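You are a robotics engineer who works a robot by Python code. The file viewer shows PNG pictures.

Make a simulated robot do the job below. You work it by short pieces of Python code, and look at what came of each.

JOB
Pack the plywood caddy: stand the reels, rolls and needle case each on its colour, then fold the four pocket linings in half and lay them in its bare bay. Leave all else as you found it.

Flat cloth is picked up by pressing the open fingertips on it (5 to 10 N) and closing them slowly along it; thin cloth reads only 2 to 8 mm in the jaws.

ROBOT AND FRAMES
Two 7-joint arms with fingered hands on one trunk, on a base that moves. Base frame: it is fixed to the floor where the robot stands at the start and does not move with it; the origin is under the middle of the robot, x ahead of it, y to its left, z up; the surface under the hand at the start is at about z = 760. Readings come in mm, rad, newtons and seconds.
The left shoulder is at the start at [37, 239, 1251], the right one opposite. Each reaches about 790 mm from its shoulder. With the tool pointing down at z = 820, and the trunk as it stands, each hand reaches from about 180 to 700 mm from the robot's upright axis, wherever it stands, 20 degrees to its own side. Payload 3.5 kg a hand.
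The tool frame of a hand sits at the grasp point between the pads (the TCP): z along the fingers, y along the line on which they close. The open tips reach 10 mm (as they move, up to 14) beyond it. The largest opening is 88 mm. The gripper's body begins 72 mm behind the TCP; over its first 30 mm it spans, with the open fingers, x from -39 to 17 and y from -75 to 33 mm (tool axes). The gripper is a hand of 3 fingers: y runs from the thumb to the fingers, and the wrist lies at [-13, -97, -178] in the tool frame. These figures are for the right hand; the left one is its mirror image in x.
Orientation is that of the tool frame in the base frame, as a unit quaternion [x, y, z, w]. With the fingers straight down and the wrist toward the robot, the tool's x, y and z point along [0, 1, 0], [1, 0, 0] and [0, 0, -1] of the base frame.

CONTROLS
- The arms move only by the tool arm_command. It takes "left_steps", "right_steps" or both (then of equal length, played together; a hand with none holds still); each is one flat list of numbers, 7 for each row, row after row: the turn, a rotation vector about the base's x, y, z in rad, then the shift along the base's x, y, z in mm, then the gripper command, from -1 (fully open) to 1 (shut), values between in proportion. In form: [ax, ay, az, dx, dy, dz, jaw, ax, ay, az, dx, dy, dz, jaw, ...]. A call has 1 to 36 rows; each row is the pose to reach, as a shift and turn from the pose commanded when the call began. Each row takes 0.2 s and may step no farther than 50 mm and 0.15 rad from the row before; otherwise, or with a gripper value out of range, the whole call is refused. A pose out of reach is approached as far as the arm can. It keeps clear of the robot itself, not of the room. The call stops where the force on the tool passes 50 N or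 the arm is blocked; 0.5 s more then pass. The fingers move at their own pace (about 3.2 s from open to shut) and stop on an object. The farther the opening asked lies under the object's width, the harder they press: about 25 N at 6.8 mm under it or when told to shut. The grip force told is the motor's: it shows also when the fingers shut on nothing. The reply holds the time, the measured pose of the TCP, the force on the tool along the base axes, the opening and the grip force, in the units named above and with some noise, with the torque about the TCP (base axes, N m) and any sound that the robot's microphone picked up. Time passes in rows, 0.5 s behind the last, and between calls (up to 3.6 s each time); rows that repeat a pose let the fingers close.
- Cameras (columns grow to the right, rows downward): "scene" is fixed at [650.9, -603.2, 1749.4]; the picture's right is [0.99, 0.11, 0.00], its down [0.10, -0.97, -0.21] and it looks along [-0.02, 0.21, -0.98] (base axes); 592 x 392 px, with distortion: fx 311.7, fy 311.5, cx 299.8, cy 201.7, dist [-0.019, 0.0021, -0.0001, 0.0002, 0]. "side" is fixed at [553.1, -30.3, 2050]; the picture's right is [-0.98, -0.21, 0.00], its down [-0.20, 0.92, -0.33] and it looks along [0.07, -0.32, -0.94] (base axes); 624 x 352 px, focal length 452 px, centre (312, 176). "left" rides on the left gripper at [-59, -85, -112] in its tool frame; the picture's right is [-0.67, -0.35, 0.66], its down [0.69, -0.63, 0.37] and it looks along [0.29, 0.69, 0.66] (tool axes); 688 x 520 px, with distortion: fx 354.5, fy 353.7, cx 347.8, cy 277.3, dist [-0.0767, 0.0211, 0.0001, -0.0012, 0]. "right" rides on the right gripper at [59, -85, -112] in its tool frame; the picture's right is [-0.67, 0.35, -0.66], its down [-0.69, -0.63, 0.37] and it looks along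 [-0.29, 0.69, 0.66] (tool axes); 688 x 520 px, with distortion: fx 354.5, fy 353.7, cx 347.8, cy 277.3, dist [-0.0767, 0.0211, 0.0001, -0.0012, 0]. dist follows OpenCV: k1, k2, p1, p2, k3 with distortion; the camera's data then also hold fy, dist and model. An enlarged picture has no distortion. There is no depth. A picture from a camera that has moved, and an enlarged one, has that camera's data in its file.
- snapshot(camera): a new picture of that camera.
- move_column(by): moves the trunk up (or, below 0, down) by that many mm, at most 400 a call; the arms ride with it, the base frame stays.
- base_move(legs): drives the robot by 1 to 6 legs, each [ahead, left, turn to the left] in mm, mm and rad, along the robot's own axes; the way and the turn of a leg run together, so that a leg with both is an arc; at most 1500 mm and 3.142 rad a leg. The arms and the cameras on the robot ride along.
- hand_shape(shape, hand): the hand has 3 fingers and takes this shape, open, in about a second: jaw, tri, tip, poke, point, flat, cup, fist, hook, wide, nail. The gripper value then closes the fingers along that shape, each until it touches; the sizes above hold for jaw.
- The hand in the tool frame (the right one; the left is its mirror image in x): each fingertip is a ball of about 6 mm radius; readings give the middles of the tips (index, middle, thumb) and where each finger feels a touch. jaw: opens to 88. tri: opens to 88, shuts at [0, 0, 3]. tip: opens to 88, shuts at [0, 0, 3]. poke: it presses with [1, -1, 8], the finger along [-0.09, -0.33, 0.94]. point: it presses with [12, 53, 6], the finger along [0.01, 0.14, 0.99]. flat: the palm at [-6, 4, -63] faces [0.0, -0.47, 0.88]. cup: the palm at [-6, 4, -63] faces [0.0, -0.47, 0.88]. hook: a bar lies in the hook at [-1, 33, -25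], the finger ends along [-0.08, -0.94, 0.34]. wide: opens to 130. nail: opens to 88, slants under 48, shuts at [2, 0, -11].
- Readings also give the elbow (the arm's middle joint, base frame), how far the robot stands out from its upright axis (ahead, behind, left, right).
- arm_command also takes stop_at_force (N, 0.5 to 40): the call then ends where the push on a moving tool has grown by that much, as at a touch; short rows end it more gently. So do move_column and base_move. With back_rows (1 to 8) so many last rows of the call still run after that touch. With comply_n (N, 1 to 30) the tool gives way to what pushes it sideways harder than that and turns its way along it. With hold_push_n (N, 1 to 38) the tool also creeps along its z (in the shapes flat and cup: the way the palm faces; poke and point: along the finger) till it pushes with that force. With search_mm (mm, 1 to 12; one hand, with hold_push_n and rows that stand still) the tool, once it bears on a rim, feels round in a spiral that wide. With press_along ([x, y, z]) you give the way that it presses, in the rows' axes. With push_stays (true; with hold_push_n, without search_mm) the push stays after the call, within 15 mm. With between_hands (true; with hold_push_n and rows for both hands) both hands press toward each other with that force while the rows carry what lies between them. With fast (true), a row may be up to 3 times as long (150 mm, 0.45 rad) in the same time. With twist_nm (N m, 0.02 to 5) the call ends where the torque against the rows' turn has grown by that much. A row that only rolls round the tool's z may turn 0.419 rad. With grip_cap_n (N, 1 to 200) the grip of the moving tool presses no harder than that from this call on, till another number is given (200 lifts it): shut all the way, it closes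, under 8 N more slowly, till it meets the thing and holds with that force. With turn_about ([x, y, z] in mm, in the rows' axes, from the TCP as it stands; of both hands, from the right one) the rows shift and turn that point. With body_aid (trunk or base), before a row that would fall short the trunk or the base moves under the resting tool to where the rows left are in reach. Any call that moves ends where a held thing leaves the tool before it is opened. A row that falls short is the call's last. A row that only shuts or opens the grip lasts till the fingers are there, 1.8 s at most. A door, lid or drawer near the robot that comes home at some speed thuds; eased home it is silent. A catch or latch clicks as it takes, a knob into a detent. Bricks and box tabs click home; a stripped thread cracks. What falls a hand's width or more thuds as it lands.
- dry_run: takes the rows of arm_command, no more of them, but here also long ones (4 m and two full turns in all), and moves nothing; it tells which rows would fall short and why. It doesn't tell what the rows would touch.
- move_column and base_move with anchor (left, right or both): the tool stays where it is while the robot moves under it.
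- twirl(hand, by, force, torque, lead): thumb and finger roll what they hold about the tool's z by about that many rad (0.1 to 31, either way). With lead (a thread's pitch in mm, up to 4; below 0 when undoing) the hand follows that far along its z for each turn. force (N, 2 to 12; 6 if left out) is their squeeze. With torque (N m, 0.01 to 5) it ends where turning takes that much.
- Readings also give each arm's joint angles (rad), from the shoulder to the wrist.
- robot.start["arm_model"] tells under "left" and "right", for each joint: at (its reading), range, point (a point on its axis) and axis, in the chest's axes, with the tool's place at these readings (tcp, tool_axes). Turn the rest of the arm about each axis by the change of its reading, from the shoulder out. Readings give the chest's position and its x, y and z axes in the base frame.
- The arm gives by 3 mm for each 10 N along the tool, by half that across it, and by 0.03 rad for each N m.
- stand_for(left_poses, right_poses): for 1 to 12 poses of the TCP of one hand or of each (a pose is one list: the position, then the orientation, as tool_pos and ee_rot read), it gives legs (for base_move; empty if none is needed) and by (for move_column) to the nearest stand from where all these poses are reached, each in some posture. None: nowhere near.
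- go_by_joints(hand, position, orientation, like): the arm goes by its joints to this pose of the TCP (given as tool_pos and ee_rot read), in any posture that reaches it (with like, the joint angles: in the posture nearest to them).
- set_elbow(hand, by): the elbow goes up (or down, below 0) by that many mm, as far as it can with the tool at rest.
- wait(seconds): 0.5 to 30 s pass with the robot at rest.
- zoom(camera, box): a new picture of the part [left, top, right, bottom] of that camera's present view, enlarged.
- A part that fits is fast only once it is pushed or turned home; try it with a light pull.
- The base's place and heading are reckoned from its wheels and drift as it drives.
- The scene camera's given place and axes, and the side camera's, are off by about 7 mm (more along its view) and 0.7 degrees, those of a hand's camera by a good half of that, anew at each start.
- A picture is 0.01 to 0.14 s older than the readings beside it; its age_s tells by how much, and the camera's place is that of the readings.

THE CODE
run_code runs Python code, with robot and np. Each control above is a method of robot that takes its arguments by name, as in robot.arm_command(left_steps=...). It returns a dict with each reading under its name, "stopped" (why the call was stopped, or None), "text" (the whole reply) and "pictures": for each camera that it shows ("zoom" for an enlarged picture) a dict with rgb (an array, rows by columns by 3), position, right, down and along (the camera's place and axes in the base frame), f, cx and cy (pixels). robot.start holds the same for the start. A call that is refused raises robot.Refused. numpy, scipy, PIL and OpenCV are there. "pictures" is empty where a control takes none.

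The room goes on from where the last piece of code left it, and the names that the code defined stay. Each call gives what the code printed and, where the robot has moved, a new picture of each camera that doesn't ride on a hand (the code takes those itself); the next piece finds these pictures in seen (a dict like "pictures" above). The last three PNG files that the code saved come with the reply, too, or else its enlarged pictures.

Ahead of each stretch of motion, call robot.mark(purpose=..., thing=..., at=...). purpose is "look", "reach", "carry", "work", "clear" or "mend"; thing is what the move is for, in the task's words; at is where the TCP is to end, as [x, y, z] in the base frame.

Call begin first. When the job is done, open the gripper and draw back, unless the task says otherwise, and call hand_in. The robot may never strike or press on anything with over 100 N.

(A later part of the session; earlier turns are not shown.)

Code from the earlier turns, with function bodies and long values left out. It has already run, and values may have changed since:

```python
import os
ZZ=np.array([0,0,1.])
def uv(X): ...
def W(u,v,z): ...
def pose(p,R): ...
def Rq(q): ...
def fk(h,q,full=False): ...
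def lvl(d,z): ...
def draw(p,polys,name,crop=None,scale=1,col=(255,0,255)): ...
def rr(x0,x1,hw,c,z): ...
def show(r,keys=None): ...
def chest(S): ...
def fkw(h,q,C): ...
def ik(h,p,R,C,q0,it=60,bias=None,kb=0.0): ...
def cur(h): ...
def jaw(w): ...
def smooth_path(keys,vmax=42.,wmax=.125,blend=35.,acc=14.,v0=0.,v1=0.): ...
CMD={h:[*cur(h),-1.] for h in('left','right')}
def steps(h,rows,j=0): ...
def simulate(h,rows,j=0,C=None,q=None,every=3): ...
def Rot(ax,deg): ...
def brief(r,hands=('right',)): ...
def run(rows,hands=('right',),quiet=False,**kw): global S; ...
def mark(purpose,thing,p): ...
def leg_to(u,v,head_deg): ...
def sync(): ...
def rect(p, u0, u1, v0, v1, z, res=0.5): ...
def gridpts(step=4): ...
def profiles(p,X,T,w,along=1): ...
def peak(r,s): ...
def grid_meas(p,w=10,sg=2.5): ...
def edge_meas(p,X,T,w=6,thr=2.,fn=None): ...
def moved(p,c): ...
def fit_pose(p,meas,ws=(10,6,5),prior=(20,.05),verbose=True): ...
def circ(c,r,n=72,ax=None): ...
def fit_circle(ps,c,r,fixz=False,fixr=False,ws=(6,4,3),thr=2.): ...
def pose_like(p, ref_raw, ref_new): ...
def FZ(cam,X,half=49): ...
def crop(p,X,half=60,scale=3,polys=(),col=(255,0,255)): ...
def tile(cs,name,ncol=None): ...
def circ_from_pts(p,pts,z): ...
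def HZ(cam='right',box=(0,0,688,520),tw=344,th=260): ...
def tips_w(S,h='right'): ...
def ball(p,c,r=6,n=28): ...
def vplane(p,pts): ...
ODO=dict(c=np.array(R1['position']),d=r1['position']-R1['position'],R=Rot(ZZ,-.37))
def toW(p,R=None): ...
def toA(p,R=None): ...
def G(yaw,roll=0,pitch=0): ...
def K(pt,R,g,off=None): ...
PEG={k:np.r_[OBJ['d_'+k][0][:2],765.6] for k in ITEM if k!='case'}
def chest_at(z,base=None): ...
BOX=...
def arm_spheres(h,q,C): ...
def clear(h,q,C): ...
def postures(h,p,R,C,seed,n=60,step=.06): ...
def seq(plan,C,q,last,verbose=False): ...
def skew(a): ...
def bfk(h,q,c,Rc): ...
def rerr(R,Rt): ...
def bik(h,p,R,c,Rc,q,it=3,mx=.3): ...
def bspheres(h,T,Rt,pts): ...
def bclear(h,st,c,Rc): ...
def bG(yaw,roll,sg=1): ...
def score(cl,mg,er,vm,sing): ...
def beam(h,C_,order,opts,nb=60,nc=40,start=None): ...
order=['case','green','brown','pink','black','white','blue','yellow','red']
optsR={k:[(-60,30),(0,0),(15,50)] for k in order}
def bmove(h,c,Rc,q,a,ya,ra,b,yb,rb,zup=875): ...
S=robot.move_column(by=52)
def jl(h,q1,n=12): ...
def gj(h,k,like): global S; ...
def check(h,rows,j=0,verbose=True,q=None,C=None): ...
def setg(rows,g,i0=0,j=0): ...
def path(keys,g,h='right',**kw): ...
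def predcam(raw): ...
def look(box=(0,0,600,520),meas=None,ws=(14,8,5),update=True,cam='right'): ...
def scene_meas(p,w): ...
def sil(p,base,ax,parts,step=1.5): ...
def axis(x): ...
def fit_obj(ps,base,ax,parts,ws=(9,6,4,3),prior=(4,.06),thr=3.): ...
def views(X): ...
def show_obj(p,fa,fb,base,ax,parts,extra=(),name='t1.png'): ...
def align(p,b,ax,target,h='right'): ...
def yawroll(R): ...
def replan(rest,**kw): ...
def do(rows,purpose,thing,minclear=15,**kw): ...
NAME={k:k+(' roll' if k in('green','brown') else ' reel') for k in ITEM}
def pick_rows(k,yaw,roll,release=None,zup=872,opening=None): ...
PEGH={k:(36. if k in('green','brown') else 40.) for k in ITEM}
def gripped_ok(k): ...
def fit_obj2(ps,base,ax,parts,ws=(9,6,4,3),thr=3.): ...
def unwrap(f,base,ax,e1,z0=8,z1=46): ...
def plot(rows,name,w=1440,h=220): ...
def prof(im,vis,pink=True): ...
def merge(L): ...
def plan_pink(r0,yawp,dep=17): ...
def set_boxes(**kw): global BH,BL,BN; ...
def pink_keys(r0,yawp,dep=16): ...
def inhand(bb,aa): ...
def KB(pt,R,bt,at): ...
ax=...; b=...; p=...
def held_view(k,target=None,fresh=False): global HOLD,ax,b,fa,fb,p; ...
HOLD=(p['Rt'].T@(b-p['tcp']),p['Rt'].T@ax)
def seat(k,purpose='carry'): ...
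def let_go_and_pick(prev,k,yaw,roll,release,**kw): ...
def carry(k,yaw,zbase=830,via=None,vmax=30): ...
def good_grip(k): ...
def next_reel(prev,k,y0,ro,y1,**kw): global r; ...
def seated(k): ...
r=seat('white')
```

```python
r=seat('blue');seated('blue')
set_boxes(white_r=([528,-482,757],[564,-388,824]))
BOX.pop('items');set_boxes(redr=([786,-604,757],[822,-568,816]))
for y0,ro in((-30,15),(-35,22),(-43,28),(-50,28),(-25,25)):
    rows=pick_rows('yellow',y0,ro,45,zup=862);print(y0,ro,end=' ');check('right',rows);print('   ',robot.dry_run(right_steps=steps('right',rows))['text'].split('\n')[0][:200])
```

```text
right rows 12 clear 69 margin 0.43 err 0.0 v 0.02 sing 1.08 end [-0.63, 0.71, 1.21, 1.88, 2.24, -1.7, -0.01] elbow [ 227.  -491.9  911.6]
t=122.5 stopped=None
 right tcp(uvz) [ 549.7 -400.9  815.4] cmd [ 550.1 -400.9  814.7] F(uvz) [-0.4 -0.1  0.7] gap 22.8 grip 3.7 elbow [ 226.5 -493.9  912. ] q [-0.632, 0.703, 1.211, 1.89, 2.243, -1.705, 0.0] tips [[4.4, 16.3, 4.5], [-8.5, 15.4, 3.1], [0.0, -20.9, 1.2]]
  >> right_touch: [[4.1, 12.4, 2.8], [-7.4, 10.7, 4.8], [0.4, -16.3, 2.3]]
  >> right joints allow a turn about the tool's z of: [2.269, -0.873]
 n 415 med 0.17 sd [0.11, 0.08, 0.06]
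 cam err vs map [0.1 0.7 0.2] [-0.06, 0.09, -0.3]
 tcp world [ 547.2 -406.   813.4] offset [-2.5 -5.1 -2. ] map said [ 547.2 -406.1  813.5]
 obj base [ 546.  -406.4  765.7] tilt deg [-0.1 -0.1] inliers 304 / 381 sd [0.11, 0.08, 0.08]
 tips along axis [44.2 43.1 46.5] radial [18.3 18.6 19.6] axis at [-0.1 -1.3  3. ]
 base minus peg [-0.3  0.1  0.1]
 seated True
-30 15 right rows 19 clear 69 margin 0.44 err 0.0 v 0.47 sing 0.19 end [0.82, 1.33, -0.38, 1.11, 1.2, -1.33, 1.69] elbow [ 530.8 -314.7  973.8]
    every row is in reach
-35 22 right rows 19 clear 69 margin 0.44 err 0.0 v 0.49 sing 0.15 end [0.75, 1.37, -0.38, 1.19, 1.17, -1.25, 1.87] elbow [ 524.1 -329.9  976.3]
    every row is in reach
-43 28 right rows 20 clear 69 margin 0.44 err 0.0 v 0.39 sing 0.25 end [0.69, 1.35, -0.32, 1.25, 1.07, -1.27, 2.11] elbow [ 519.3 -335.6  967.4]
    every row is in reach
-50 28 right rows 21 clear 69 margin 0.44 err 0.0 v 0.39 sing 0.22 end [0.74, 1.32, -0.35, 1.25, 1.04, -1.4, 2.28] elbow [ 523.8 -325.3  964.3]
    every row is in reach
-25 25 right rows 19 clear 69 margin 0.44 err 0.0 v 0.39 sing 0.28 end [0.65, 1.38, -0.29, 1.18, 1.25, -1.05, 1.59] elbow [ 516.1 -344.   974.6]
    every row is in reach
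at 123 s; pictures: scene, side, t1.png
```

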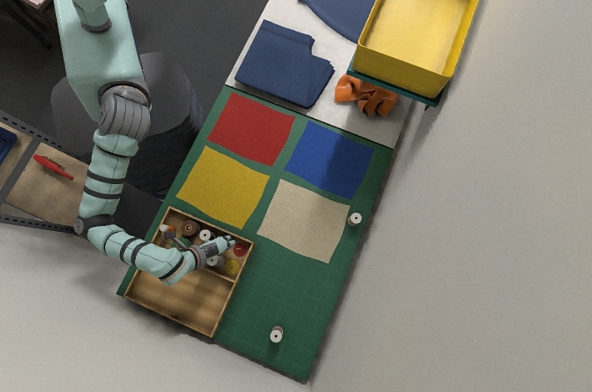

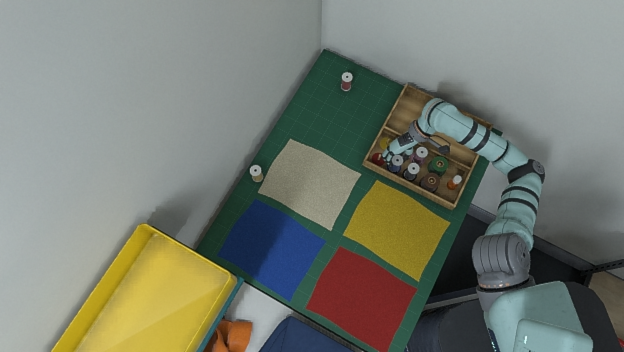

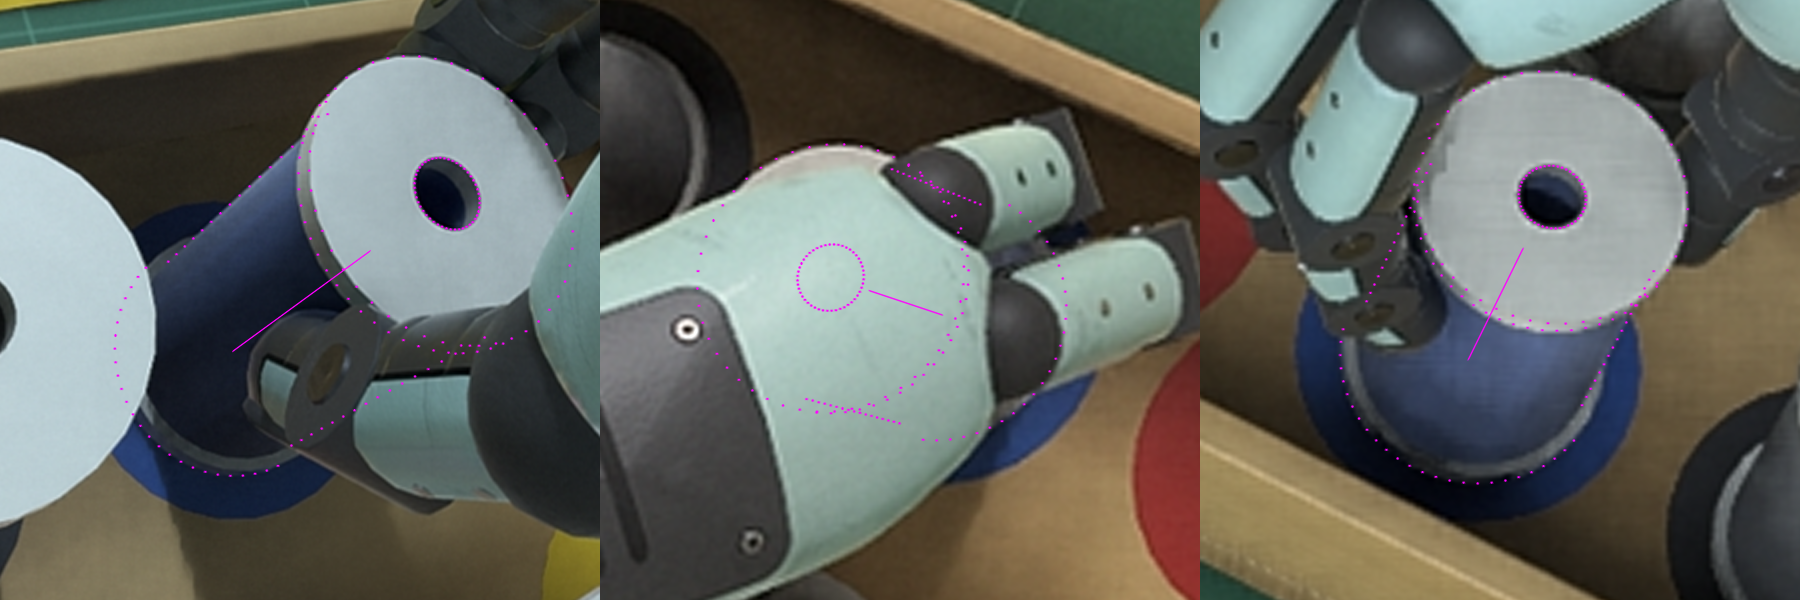

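```python
ODO.update(d=W(-3.3,-5.2,-2.0),c=W(880,-200,820))
r=let_go_and_pick('blue reel','yellow',-42,26,45,zup=864,opening=51)
if r:
    held_view('yellow',fresh=True);good_grip('yellow')
def carry_rows(k,yaw,zbase=830,via=None,vmax=30):
    bt,at=HOLD;y0,ro=yawroll(p['Rt']);R1_=G(yaw,ro);p0,R0_,_=CMD['right']
    keys=[(p0+ZZ*((via[2] if via else zbase+6)-b[2]-(8 if via else 0)),R0_,1.)]+([KB(np.r_[via[0][:2],via[2]],G(via[1],ro),bt,at)] if via else [])+[KB(np.r_[PEG[k][:2],zbase+6],R1_,bt,at),KB(PEG[k]+ZZ*(PEGH[k]+7),R1_,bt,at)]
    return path(keys,1.,blend=28,vmax=vmax,acc=7)
for via in(None,(W(760,-300,0),-25,805),(W(720,-260,0),-25,805),(W(760,-300,0),10,805),(W(700,-330,0),-30,815),(W(780,-380,0),-20,815)):
    print(via and (uv(via[0]),via[1:]),end=' ');check('right',carry_rows('yellow',32,zbase=818,via=via))
```

```text
right rows 20 clear 69 margin 0.44 err 0.0 v 0.43 sing 0.17 end [0.73, 1.36, -0.36, 1.23, 1.1, -1.28, 2.07] elbow [ 522.4 -331.5  971.6]
 released, gap 43.8 None
t=130.4 stopped=None
 right tcp(uvz) [ 897.9 -177.1  807.5] cmd [ 897.4 -177.   807.3] F(uvz) [ 1.1 -0.7  0.4] gap 22.0 grip 5.0 elbow [ 521.7 -336.   963. ] q [0.693, 1.342, -0.276, 1.253, 1.087, -1.328, 2.066] tips [[5.2, 15.4, 3.5], [-9.8, 16.1, 2.5], [0.2, -20.8, 2.8]]
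  >> right_touch: [[5.2, 11.8, 3.3], [-8.3, 12.0, 4.3], [-0.2, -15.6, 2.7]]
  >> right joints allow a turn about the tool's z of: [1.047, -0.873]
 n 49 med 0.07 sd [0.33, 1.02, 0.31]
 cam err vs map [ 0.2 -0.5  2.1] [0.27, 0.17, -0.2]
 tcp world [ 894.2 -182.4  807.1] offset [-3.7 -5.4 -0.4] map said [ 894.6 -182.3  805.5]
 obj base [ 895.5 -179.4  760. ] tilt deg [-2.2 -1.5] inliers 291 / 379 sd [0.08, 0.09, 0.13]
 tips along axis [45.8 40.7 45.1] radial [17.7 19.7 19.3] axis at [-0.2 -1.5  3. ]
 good grip True
None right rows 20 clear 56 margin 0.33 err 0.0 v 0.40 sing 0.21 end [-0.64, 0.99, 1.24, 1.36, 2.53, -1.85, 0.06] elbow [ 297.9 -501.8  962.6]
(array([ 760., -300.,    0.]), (-25, 805)) right rows 20 clear 56 margin 0.31 err 0.0 v 0.35 sing 0.17 end [-0.68, 1.01, 1.22, 1.36, 2.55, -1.8, 0.02] elbow [ 295.3 -504.3  972.3]
(array([ 720., -260.,    0.]), (-25, 805)) right rows 20 clear 56 margin 0.31 err 0.0 v 0.37 sing 0.15 end [-0.69, 1.01, 1.21, 1.36, 2.55, -1.79, 0.01] elbow [ 294.9 -504.7  973.9]
(array([ 760., -300.,    0.]), (10, 805)) right rows 21 clear 56 margin 0.31 err 0.0 v 0.30 sing 0.21 end [-0.69, 1.01, 1.21, 1.36, 2.55, -1.8, 0.01] elbow [ 295.1 -504.5  972.9]
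(array([ 700., -330.,    0.]), (-30, 815)) right rows 23 clear 56 margin 0.33 err 0.0 v 0.39 sing 0.18 end [-0.66, 1.0, 1.23, 1.36, 2.53, -1.83, 0.04] elbow [ 296.8 -502.8  966.3]
(array([ 780., -380.,    0.]), (-20, 815)) right rows 21 clear 56 margin 0.33 err 0.0 v 0.37 sing 0.18 end [-0.65, 1.0, 1.23, 1.36, 2.53, -1.84, 0.05] elbow [ 297.  -502.6  965.5]
at 130 s; pictures: scene, side, t1.png
```

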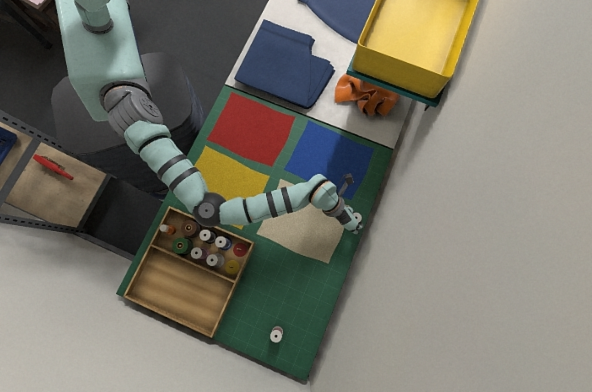

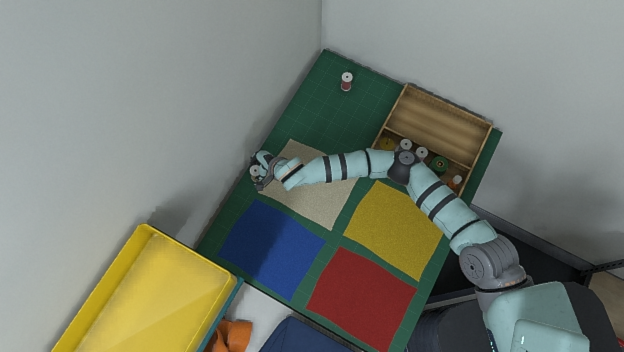

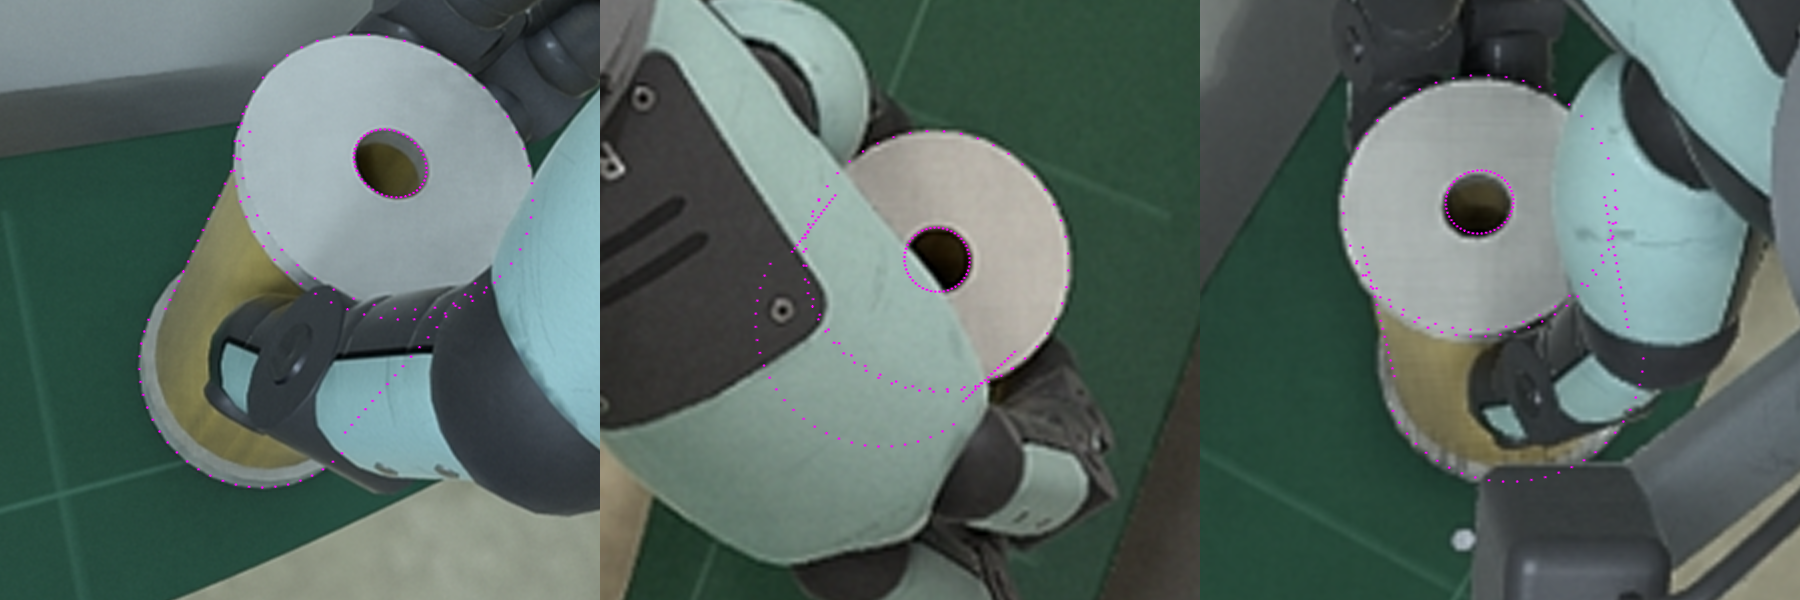

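```python
PEGODO=dict(d=W(-2.6,-5.1,-2.0),c=W(550,-430,820));ODO.update(PEGODO)
r=do(carry_rows('yellow',34,zbase=822,vmax=27),'carry','yellow reel')
if r and not r['stopped']: held_view('yellow',True)
```

```text
right rows 22 clear 55 margin 0.31 err 0.0 v 0.38 sing 0.17 end [-0.62, 1.0, 1.24, 1.35, 2.55, -1.9, 0.05] elbow [ 301.6 -500.9  961.8]
t=135.2 stopped=None
 right tcp(uvz) [ 602.3 -459.9  861.8] cmd [ 602.8 -459.3  861.8] F(uvz) [0.8 0.7 1.5] gap 22.0 grip 4.4 elbow [ 300.3 -503.2  958. ] q [-0.616, 0.993, 1.257, 1.36, 2.548, -1.918, 0.08] tips [[4.3, 16.0, 3.1], [-9.8, 16.1, 2.5], [0.2, -20.8, 2.8]]
  >> right_touch: [[4.9, 12.9, 4.1], [-8.6, 12.0, 4.3], [0.2, -15.8, 2.6]]
  >> right joints allow a turn about the tool's z of: [2.443, -0.349]
 n 659 med 0.12 sd [0.1, 0.08, 0.05]
 cam err vs map [0.2 0.6 0.1] [-0.12, 0.18, -0.28]
 tcp world [ 599.6 -465.1  859.6] offset [-2.7 -5.2 -2.2] map said [ 599.6 -465.1  859.8]
 obj base [ 597.9 -464.8  812.7] tilt deg [ 0.2 -0.6] inliers 420 / 473 sd [0.07, 0.08, 0.06]
 tips along axis [45.3 40.3 44.8] radial [18.  19.4 19.4] axis at [-0.5 -1.4  2.8]
 base minus peg [-0.4 -0.3 47.1]
at 135 s; pictures: scene, side, t1.png
```

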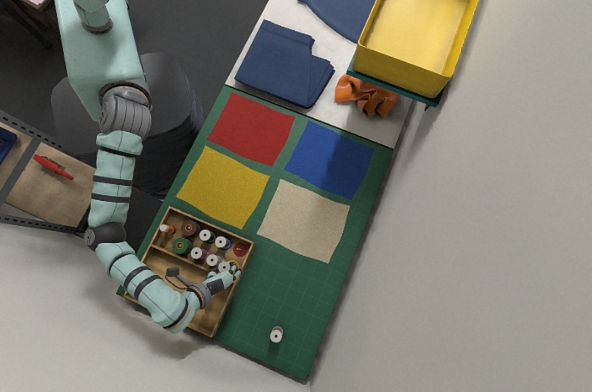

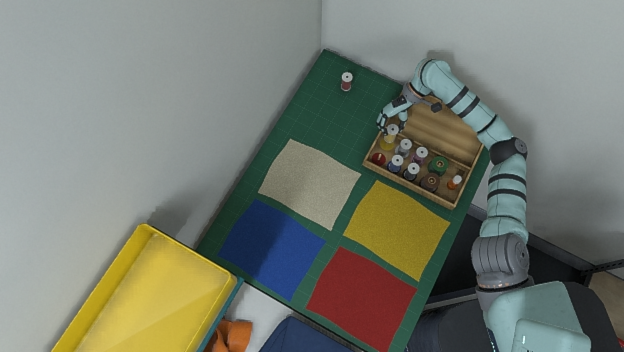

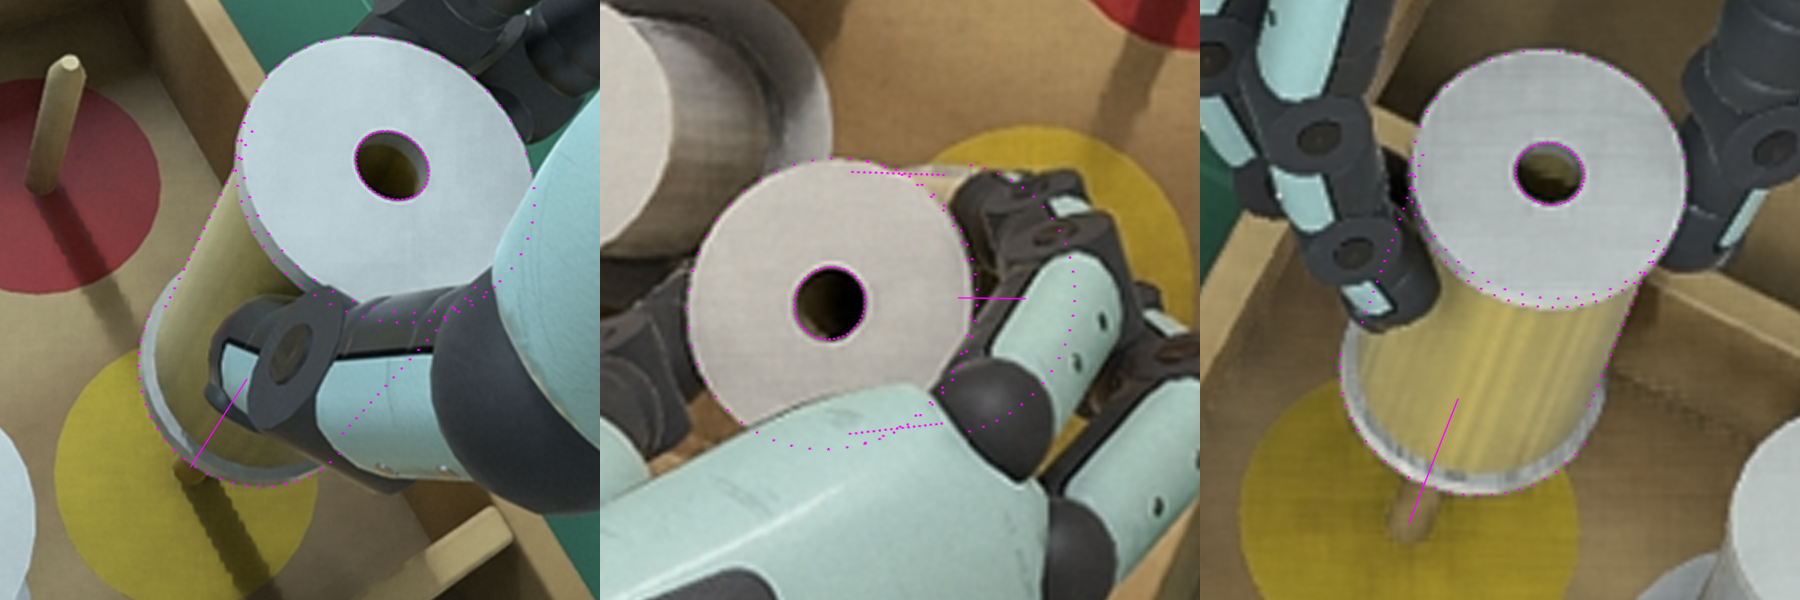

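```python
r=seat('yellow');seated('yellow')
set_boxes(yel=([580,-482,757],[616,-446,824]))
for y0,ro in((-35,12),(-45,16),(-48,22),(-55,24)):
    rows=pick_rows('red',y0,ro,45,zup=866);print(y0,ro,end=' ');check('right',rows);print('   ',robot.dry_run(right_steps=steps('right',rows))['text'].split('\n')[0][:200])
```

```text
right rows 12 clear 56 margin 0.34 err 0.0 v 0.02 sing 0.88 end [-0.52, 0.93, 1.17, 1.35, 2.43, -1.88, -0.0] elbow [ 300.2 -492.4  928.2]
t=138.0 stopped=None
 right tcp(uvz) [ 603.  -459.8  814.5] cmd [ 602.8 -458.8  814.1] F(uvz) [0.8 1.1 1.2] gap 22.0 grip 5.2 elbow [ 299.6 -494.   927. ] q [-0.518, 0.925, 1.187, 1.36, 2.428, -1.892, 0.014] tips [[4.3, 16.0, 3.1], [-9.8, 16.1, 2.5], [0.2, -20.8, 2.8]]
  >> right_touch: [[5.5, 11.5, 2.9], [-8.3, 12.0, 4.0], [-0.5, -16.3, 2.7]]
  >> right joints allow a turn about the tool's z of: [2.793, -0.524]
 n 574 med 0.17 sd [0.08, 0.07, 0.05]
 cam err vs map [0.3 0.6 0.4] [-0.13, 0.19, -0.29]
 tcp world [ 600.3 -465.   812.3] offset [-2.7 -5.3 -2.2] map said [ 600.3 -465.   812.3]
 obj base [ 598.7 -465.3  765.7] tilt deg [0.  0.3] inliers 414 / 461 sd [0.08, 0.07, 0.07]
 tips along axis [45.  40.1 44.6] radial [17.9 19.4 19.5] axis at [-0.4 -1.3  2.9]
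 base minus peg [ 0.4 -0.9  0.1]
 seated True
-35 12 right rows 18 clear 49 margin 0.34 err 0.0 v 0.17 sing 0.39 end [-0.08, 1.4, 0.62, 0.57, 1.6, -1.06, 0.57] elbow [ 445.6 -433.4  985.2]
    every row is in reach
-45 16 right rows 20 clear 49 margin 0.34 err 0.0 v 0.14 sing 0.42 end [-0.19, 1.38, 0.63, 0.71, 1.53, -1.01, 0.89] elbow [ 431.  -445.3  985.2]
    every row is in reach
-48 22 right rows 20 clear 45 margin 0.34 err 0.0 v 0.11 sing 0.47 end [-0.24, 1.34, 0.71, 0.76, 1.51, -0.97, 0.96] elbow [ 418.6 -453.1  977.2]
    every row is in reach
-55 24 right rows 21 clear 47 margin 0.34 err 0.0 v 0.13 sing 0.49 end [-0.3, 1.33, 0.7, 0.85, 1.41, -0.95, 1.21] elbow [ 410.9 -458.7  978.5]
    every row is in reach
at 138 s; pictures: scene, side, t1.png
```

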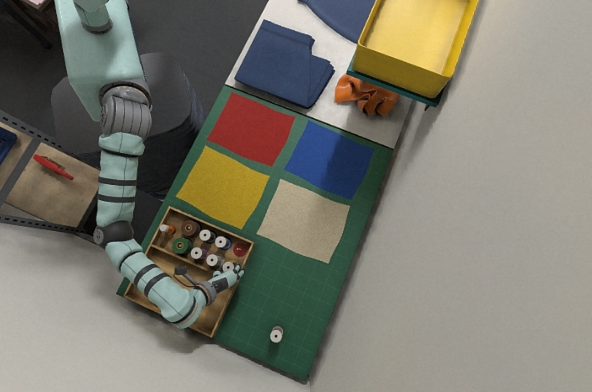

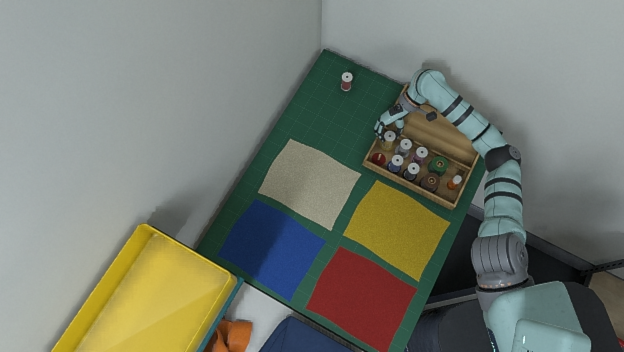

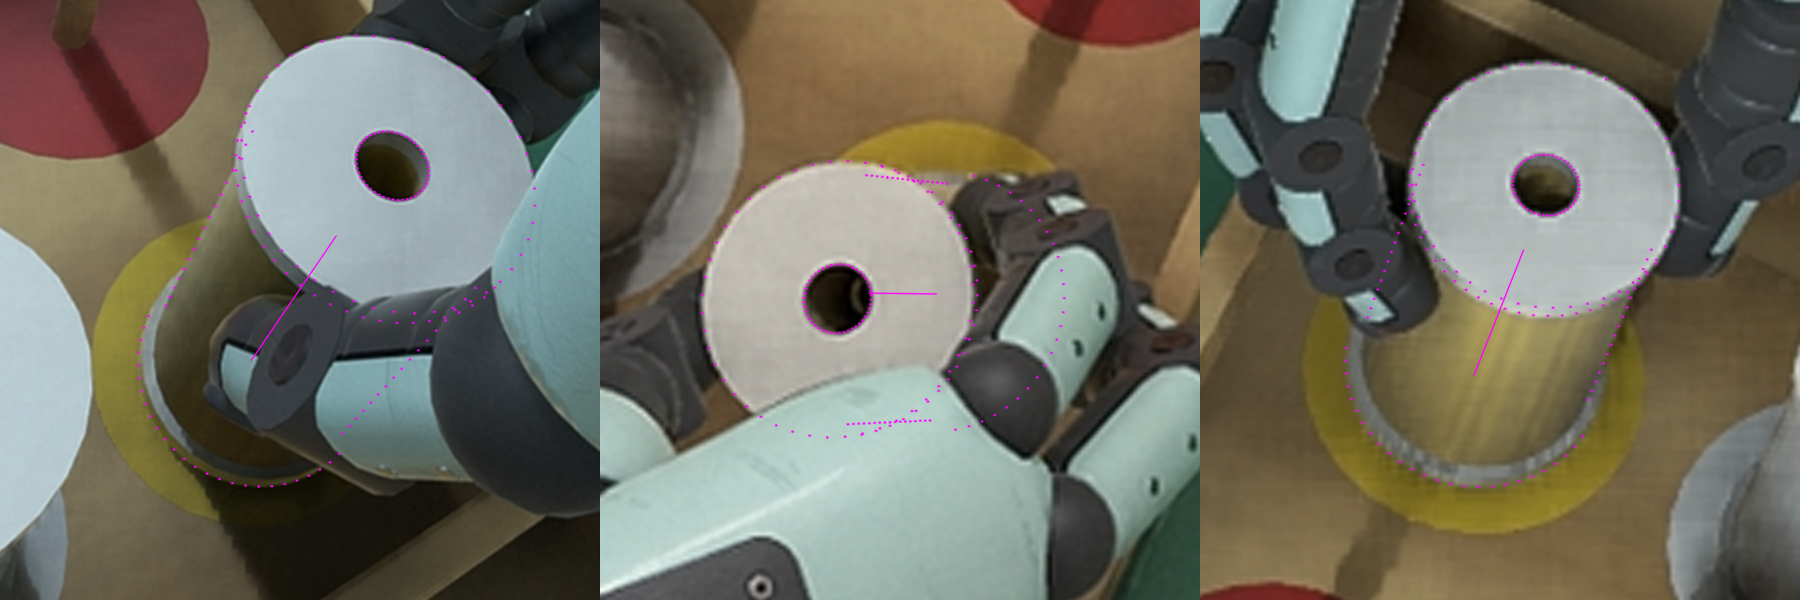

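```python
ODO.update(d=W(-3.6,-5.2,-1.8),c=W(800,-580,820))
r=let_go_and_pick('yellow reel','red',-42,14,45,zup=866)
if r:
    held_view('red',fresh=True);os.replace('t1.png','t0.png')
    if good_grip('red'):
        ODO.update(PEGODO);BOX.pop('redr');set_boxes()
        r=do(carry_rows('red',38,zbase=830,vmax=30),'carry','red reel')
        if r and not r['stopped']: held_view('red',True)
```

```text
right rows 19 clear 50 margin 0.34 err 0.0 v 0.16 sing 0.40 end [-0.15, 1.4, 0.61, 0.66, 1.55, -1.03, 0.79] elbow [ 437.6 -440.2  985.8]
 released, gap 43.0 None
t=145.1 stopped=None
 right tcp(uvz) [ 808.8 -582.5  807.6] cmd [ 808.3 -582.2  807.3] F(uvz) [0.3 0.6 0.4] gap 20.6 grip 4.5 elbow [ 434.4 -445.5  986. ] q [-0.183, 1.395, 0.644, 0.686, 1.552, -1.042, 0.808] tips [[4.2, 13.9, 4.4], [-8.6, 13.7, 3.4], [0.0, -22.5, 2.9]]
  >> right_touch: [[4.1, 10.5, 4.0], [-6.5, 10.9, 4.4], [0.2, -18.3, 3.1]]
  >> right joints allow a turn about the tool's z of: [0.524, -0.349]
 n 228 med 0.18 sd [0.25, 0.24, 0.1]
 cam err vs map [1.1 0.3 0.3] [0.05, 0.36, -0.28]
 tcp world [ 805.2 -587.5  805.7] offset [-3.6 -5.  -1.9] map said [ 805.2 -587.7  805.8]
 obj base [ 804.2 -584.9  758.2] tilt deg [-1.4 -0.5] inliers 421 / 471 sd [0.06, 0.09, 0.13]
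 tips along axis [43.9 42.1 45.1] radial [17.6 18.4 19.5] axis at [-0.5 -3.   3. ]
 good grip True
right rows 19 clear 67 margin 0.48 err 0.0 v 0.16 sing 0.39 end [-0.64, 0.94, 1.23, 1.71, 2.32, -1.71, 0.09] elbow [ 285.6 -502.7  953.1]
t=149.3 stopped=None
 right tcp(uvz) [ 603.6 -400.1  862.9] cmd [ 603.4 -399.5  862.1] F(uvz) [-0.  -0.6  0. ] gap 20.6 grip 5.1 elbow [ 285.  -504.6  953. ] q [-0.641, 0.944, 1.244, 1.716, 2.325, -1.716, 0.101] tips [[4.2, 13.9, 4.4], [-8.6, 13.7, 3.4], [0.0, -22.5, 2.9]]
  >> right_touch: [[3.5, 11.1, 3.1], [-6.8, 11.1, 3.3], [0.4, -17.8, 3.2]]
  >> right joints allow a turn about the tool's z of: [2.269, -0.698]
 n 594 med 0.11 sd [0.11, 0.09, 0.05]
 cam err vs map [-0.   0.5  0.2] [-0.08, 0.09, -0.29]
 tcp world [ 600.9 -405.4  860.9] offset [-2.6 -5.3 -2. ] map said [ 601.  -405.3  860.9]
 obj base [ 599.  -407.2  813.4] tilt deg [ 0.2 -0.2] inliers 348 / 401 sd [0.07, 0.07, 0.08]
 tips along axis [43.9 42.1 45.1] radial [17.3 17.7 20. ] axis at [-1.1 -2.5  2.8]
 base minus peg [ 0.7 -0.7 47.8]
at 149 s; pictures: scene, side, t0.png, t1.png
```

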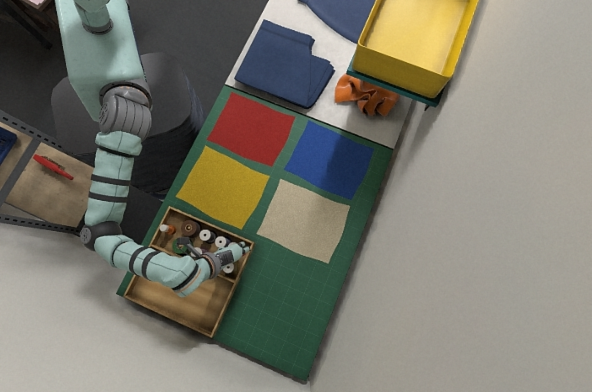

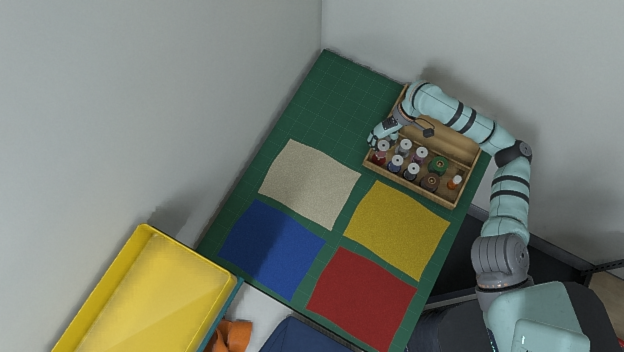

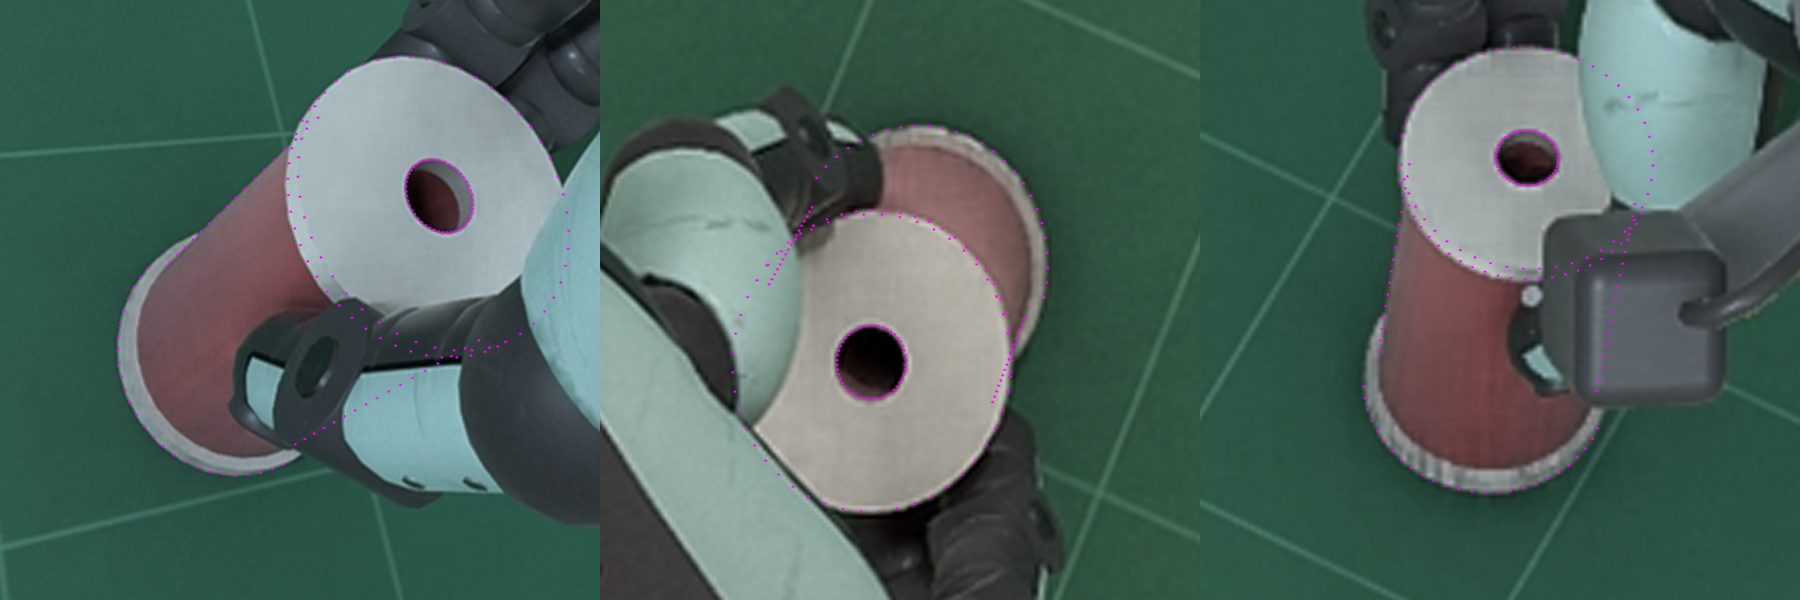

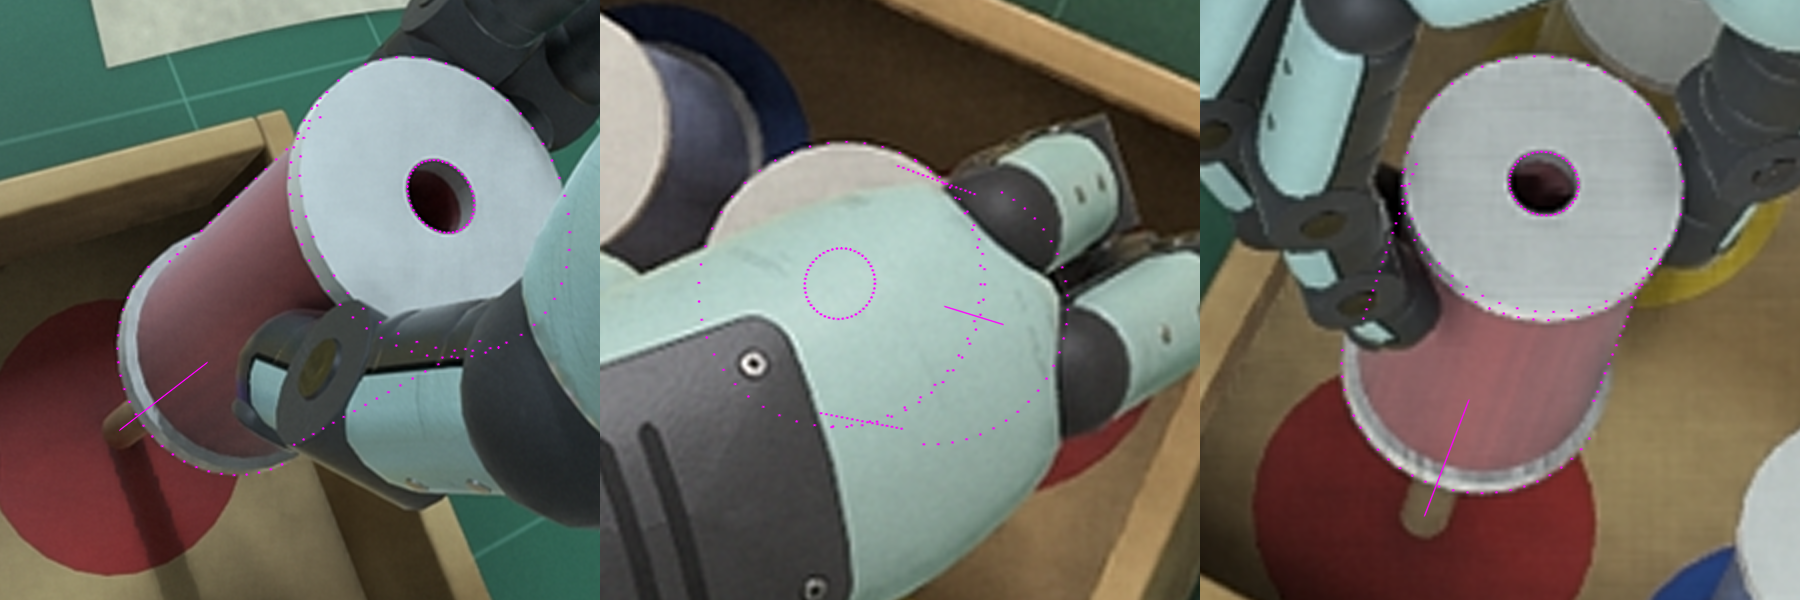

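```python
r=seat('red');seated('red')
```

```text
right rows 12 clear 67 margin 0.52 err 0.0 v 0.02 sing 0.93 end [-0.55, 0.87, 1.14, 1.71, 2.2, -1.67, 0.02] elbow [ 280.  -493.   920.5]
t=152.1 stopped=None
 right tcp(uvz) [ 602.3 -399.5  815.1] cmd [ 602.5 -398.9  814.1] F(uvz) [ 1.  -0.4  1.7] gap 19.9 grip 4.6 elbow [ 280.  -494.6  919. ] q [-0.553, 0.862, 1.152, 1.721, 2.211, -1.688, 0.04] tips [[4.2, 13.9, 4.4], [-8.6, 13.7, 3.4], [0.0, -22.5, 2.9]]
  >> right_touch: [[3.7, 9.7, 4.3], [-7.2, 9.8, 3.8], [1.0, -17.5, 3.3]]
  >> right joints allow a turn about the tool's z of: [2.269, -0.873]
 n 458 med 0.15 sd [0.11, 0.07, 0.06]
 cam err vs map [-0.1  0.6 -0.1] [-0.06, 0.07, -0.31]
 tcp world [ 599.5 -404.7  812.9] offset [-2.8 -5.2 -2.2] map said [ 599.7 -404.8  813.1]
 obj base [ 597.5 -406.7  765.6] tilt deg [-0.1 -0.1] inliers 336 / 390 sd [0.1, 0.08, 0.08]
 tips along axis [43.6 41.9 45.1] radial [17.6 18.1 19.6] axis at [-1.  -2.9  2.9]
 base minus peg [-0.8 -0.2 -0. ]
 seated True
at 152 s; pictures: scene, side, t1.png
```

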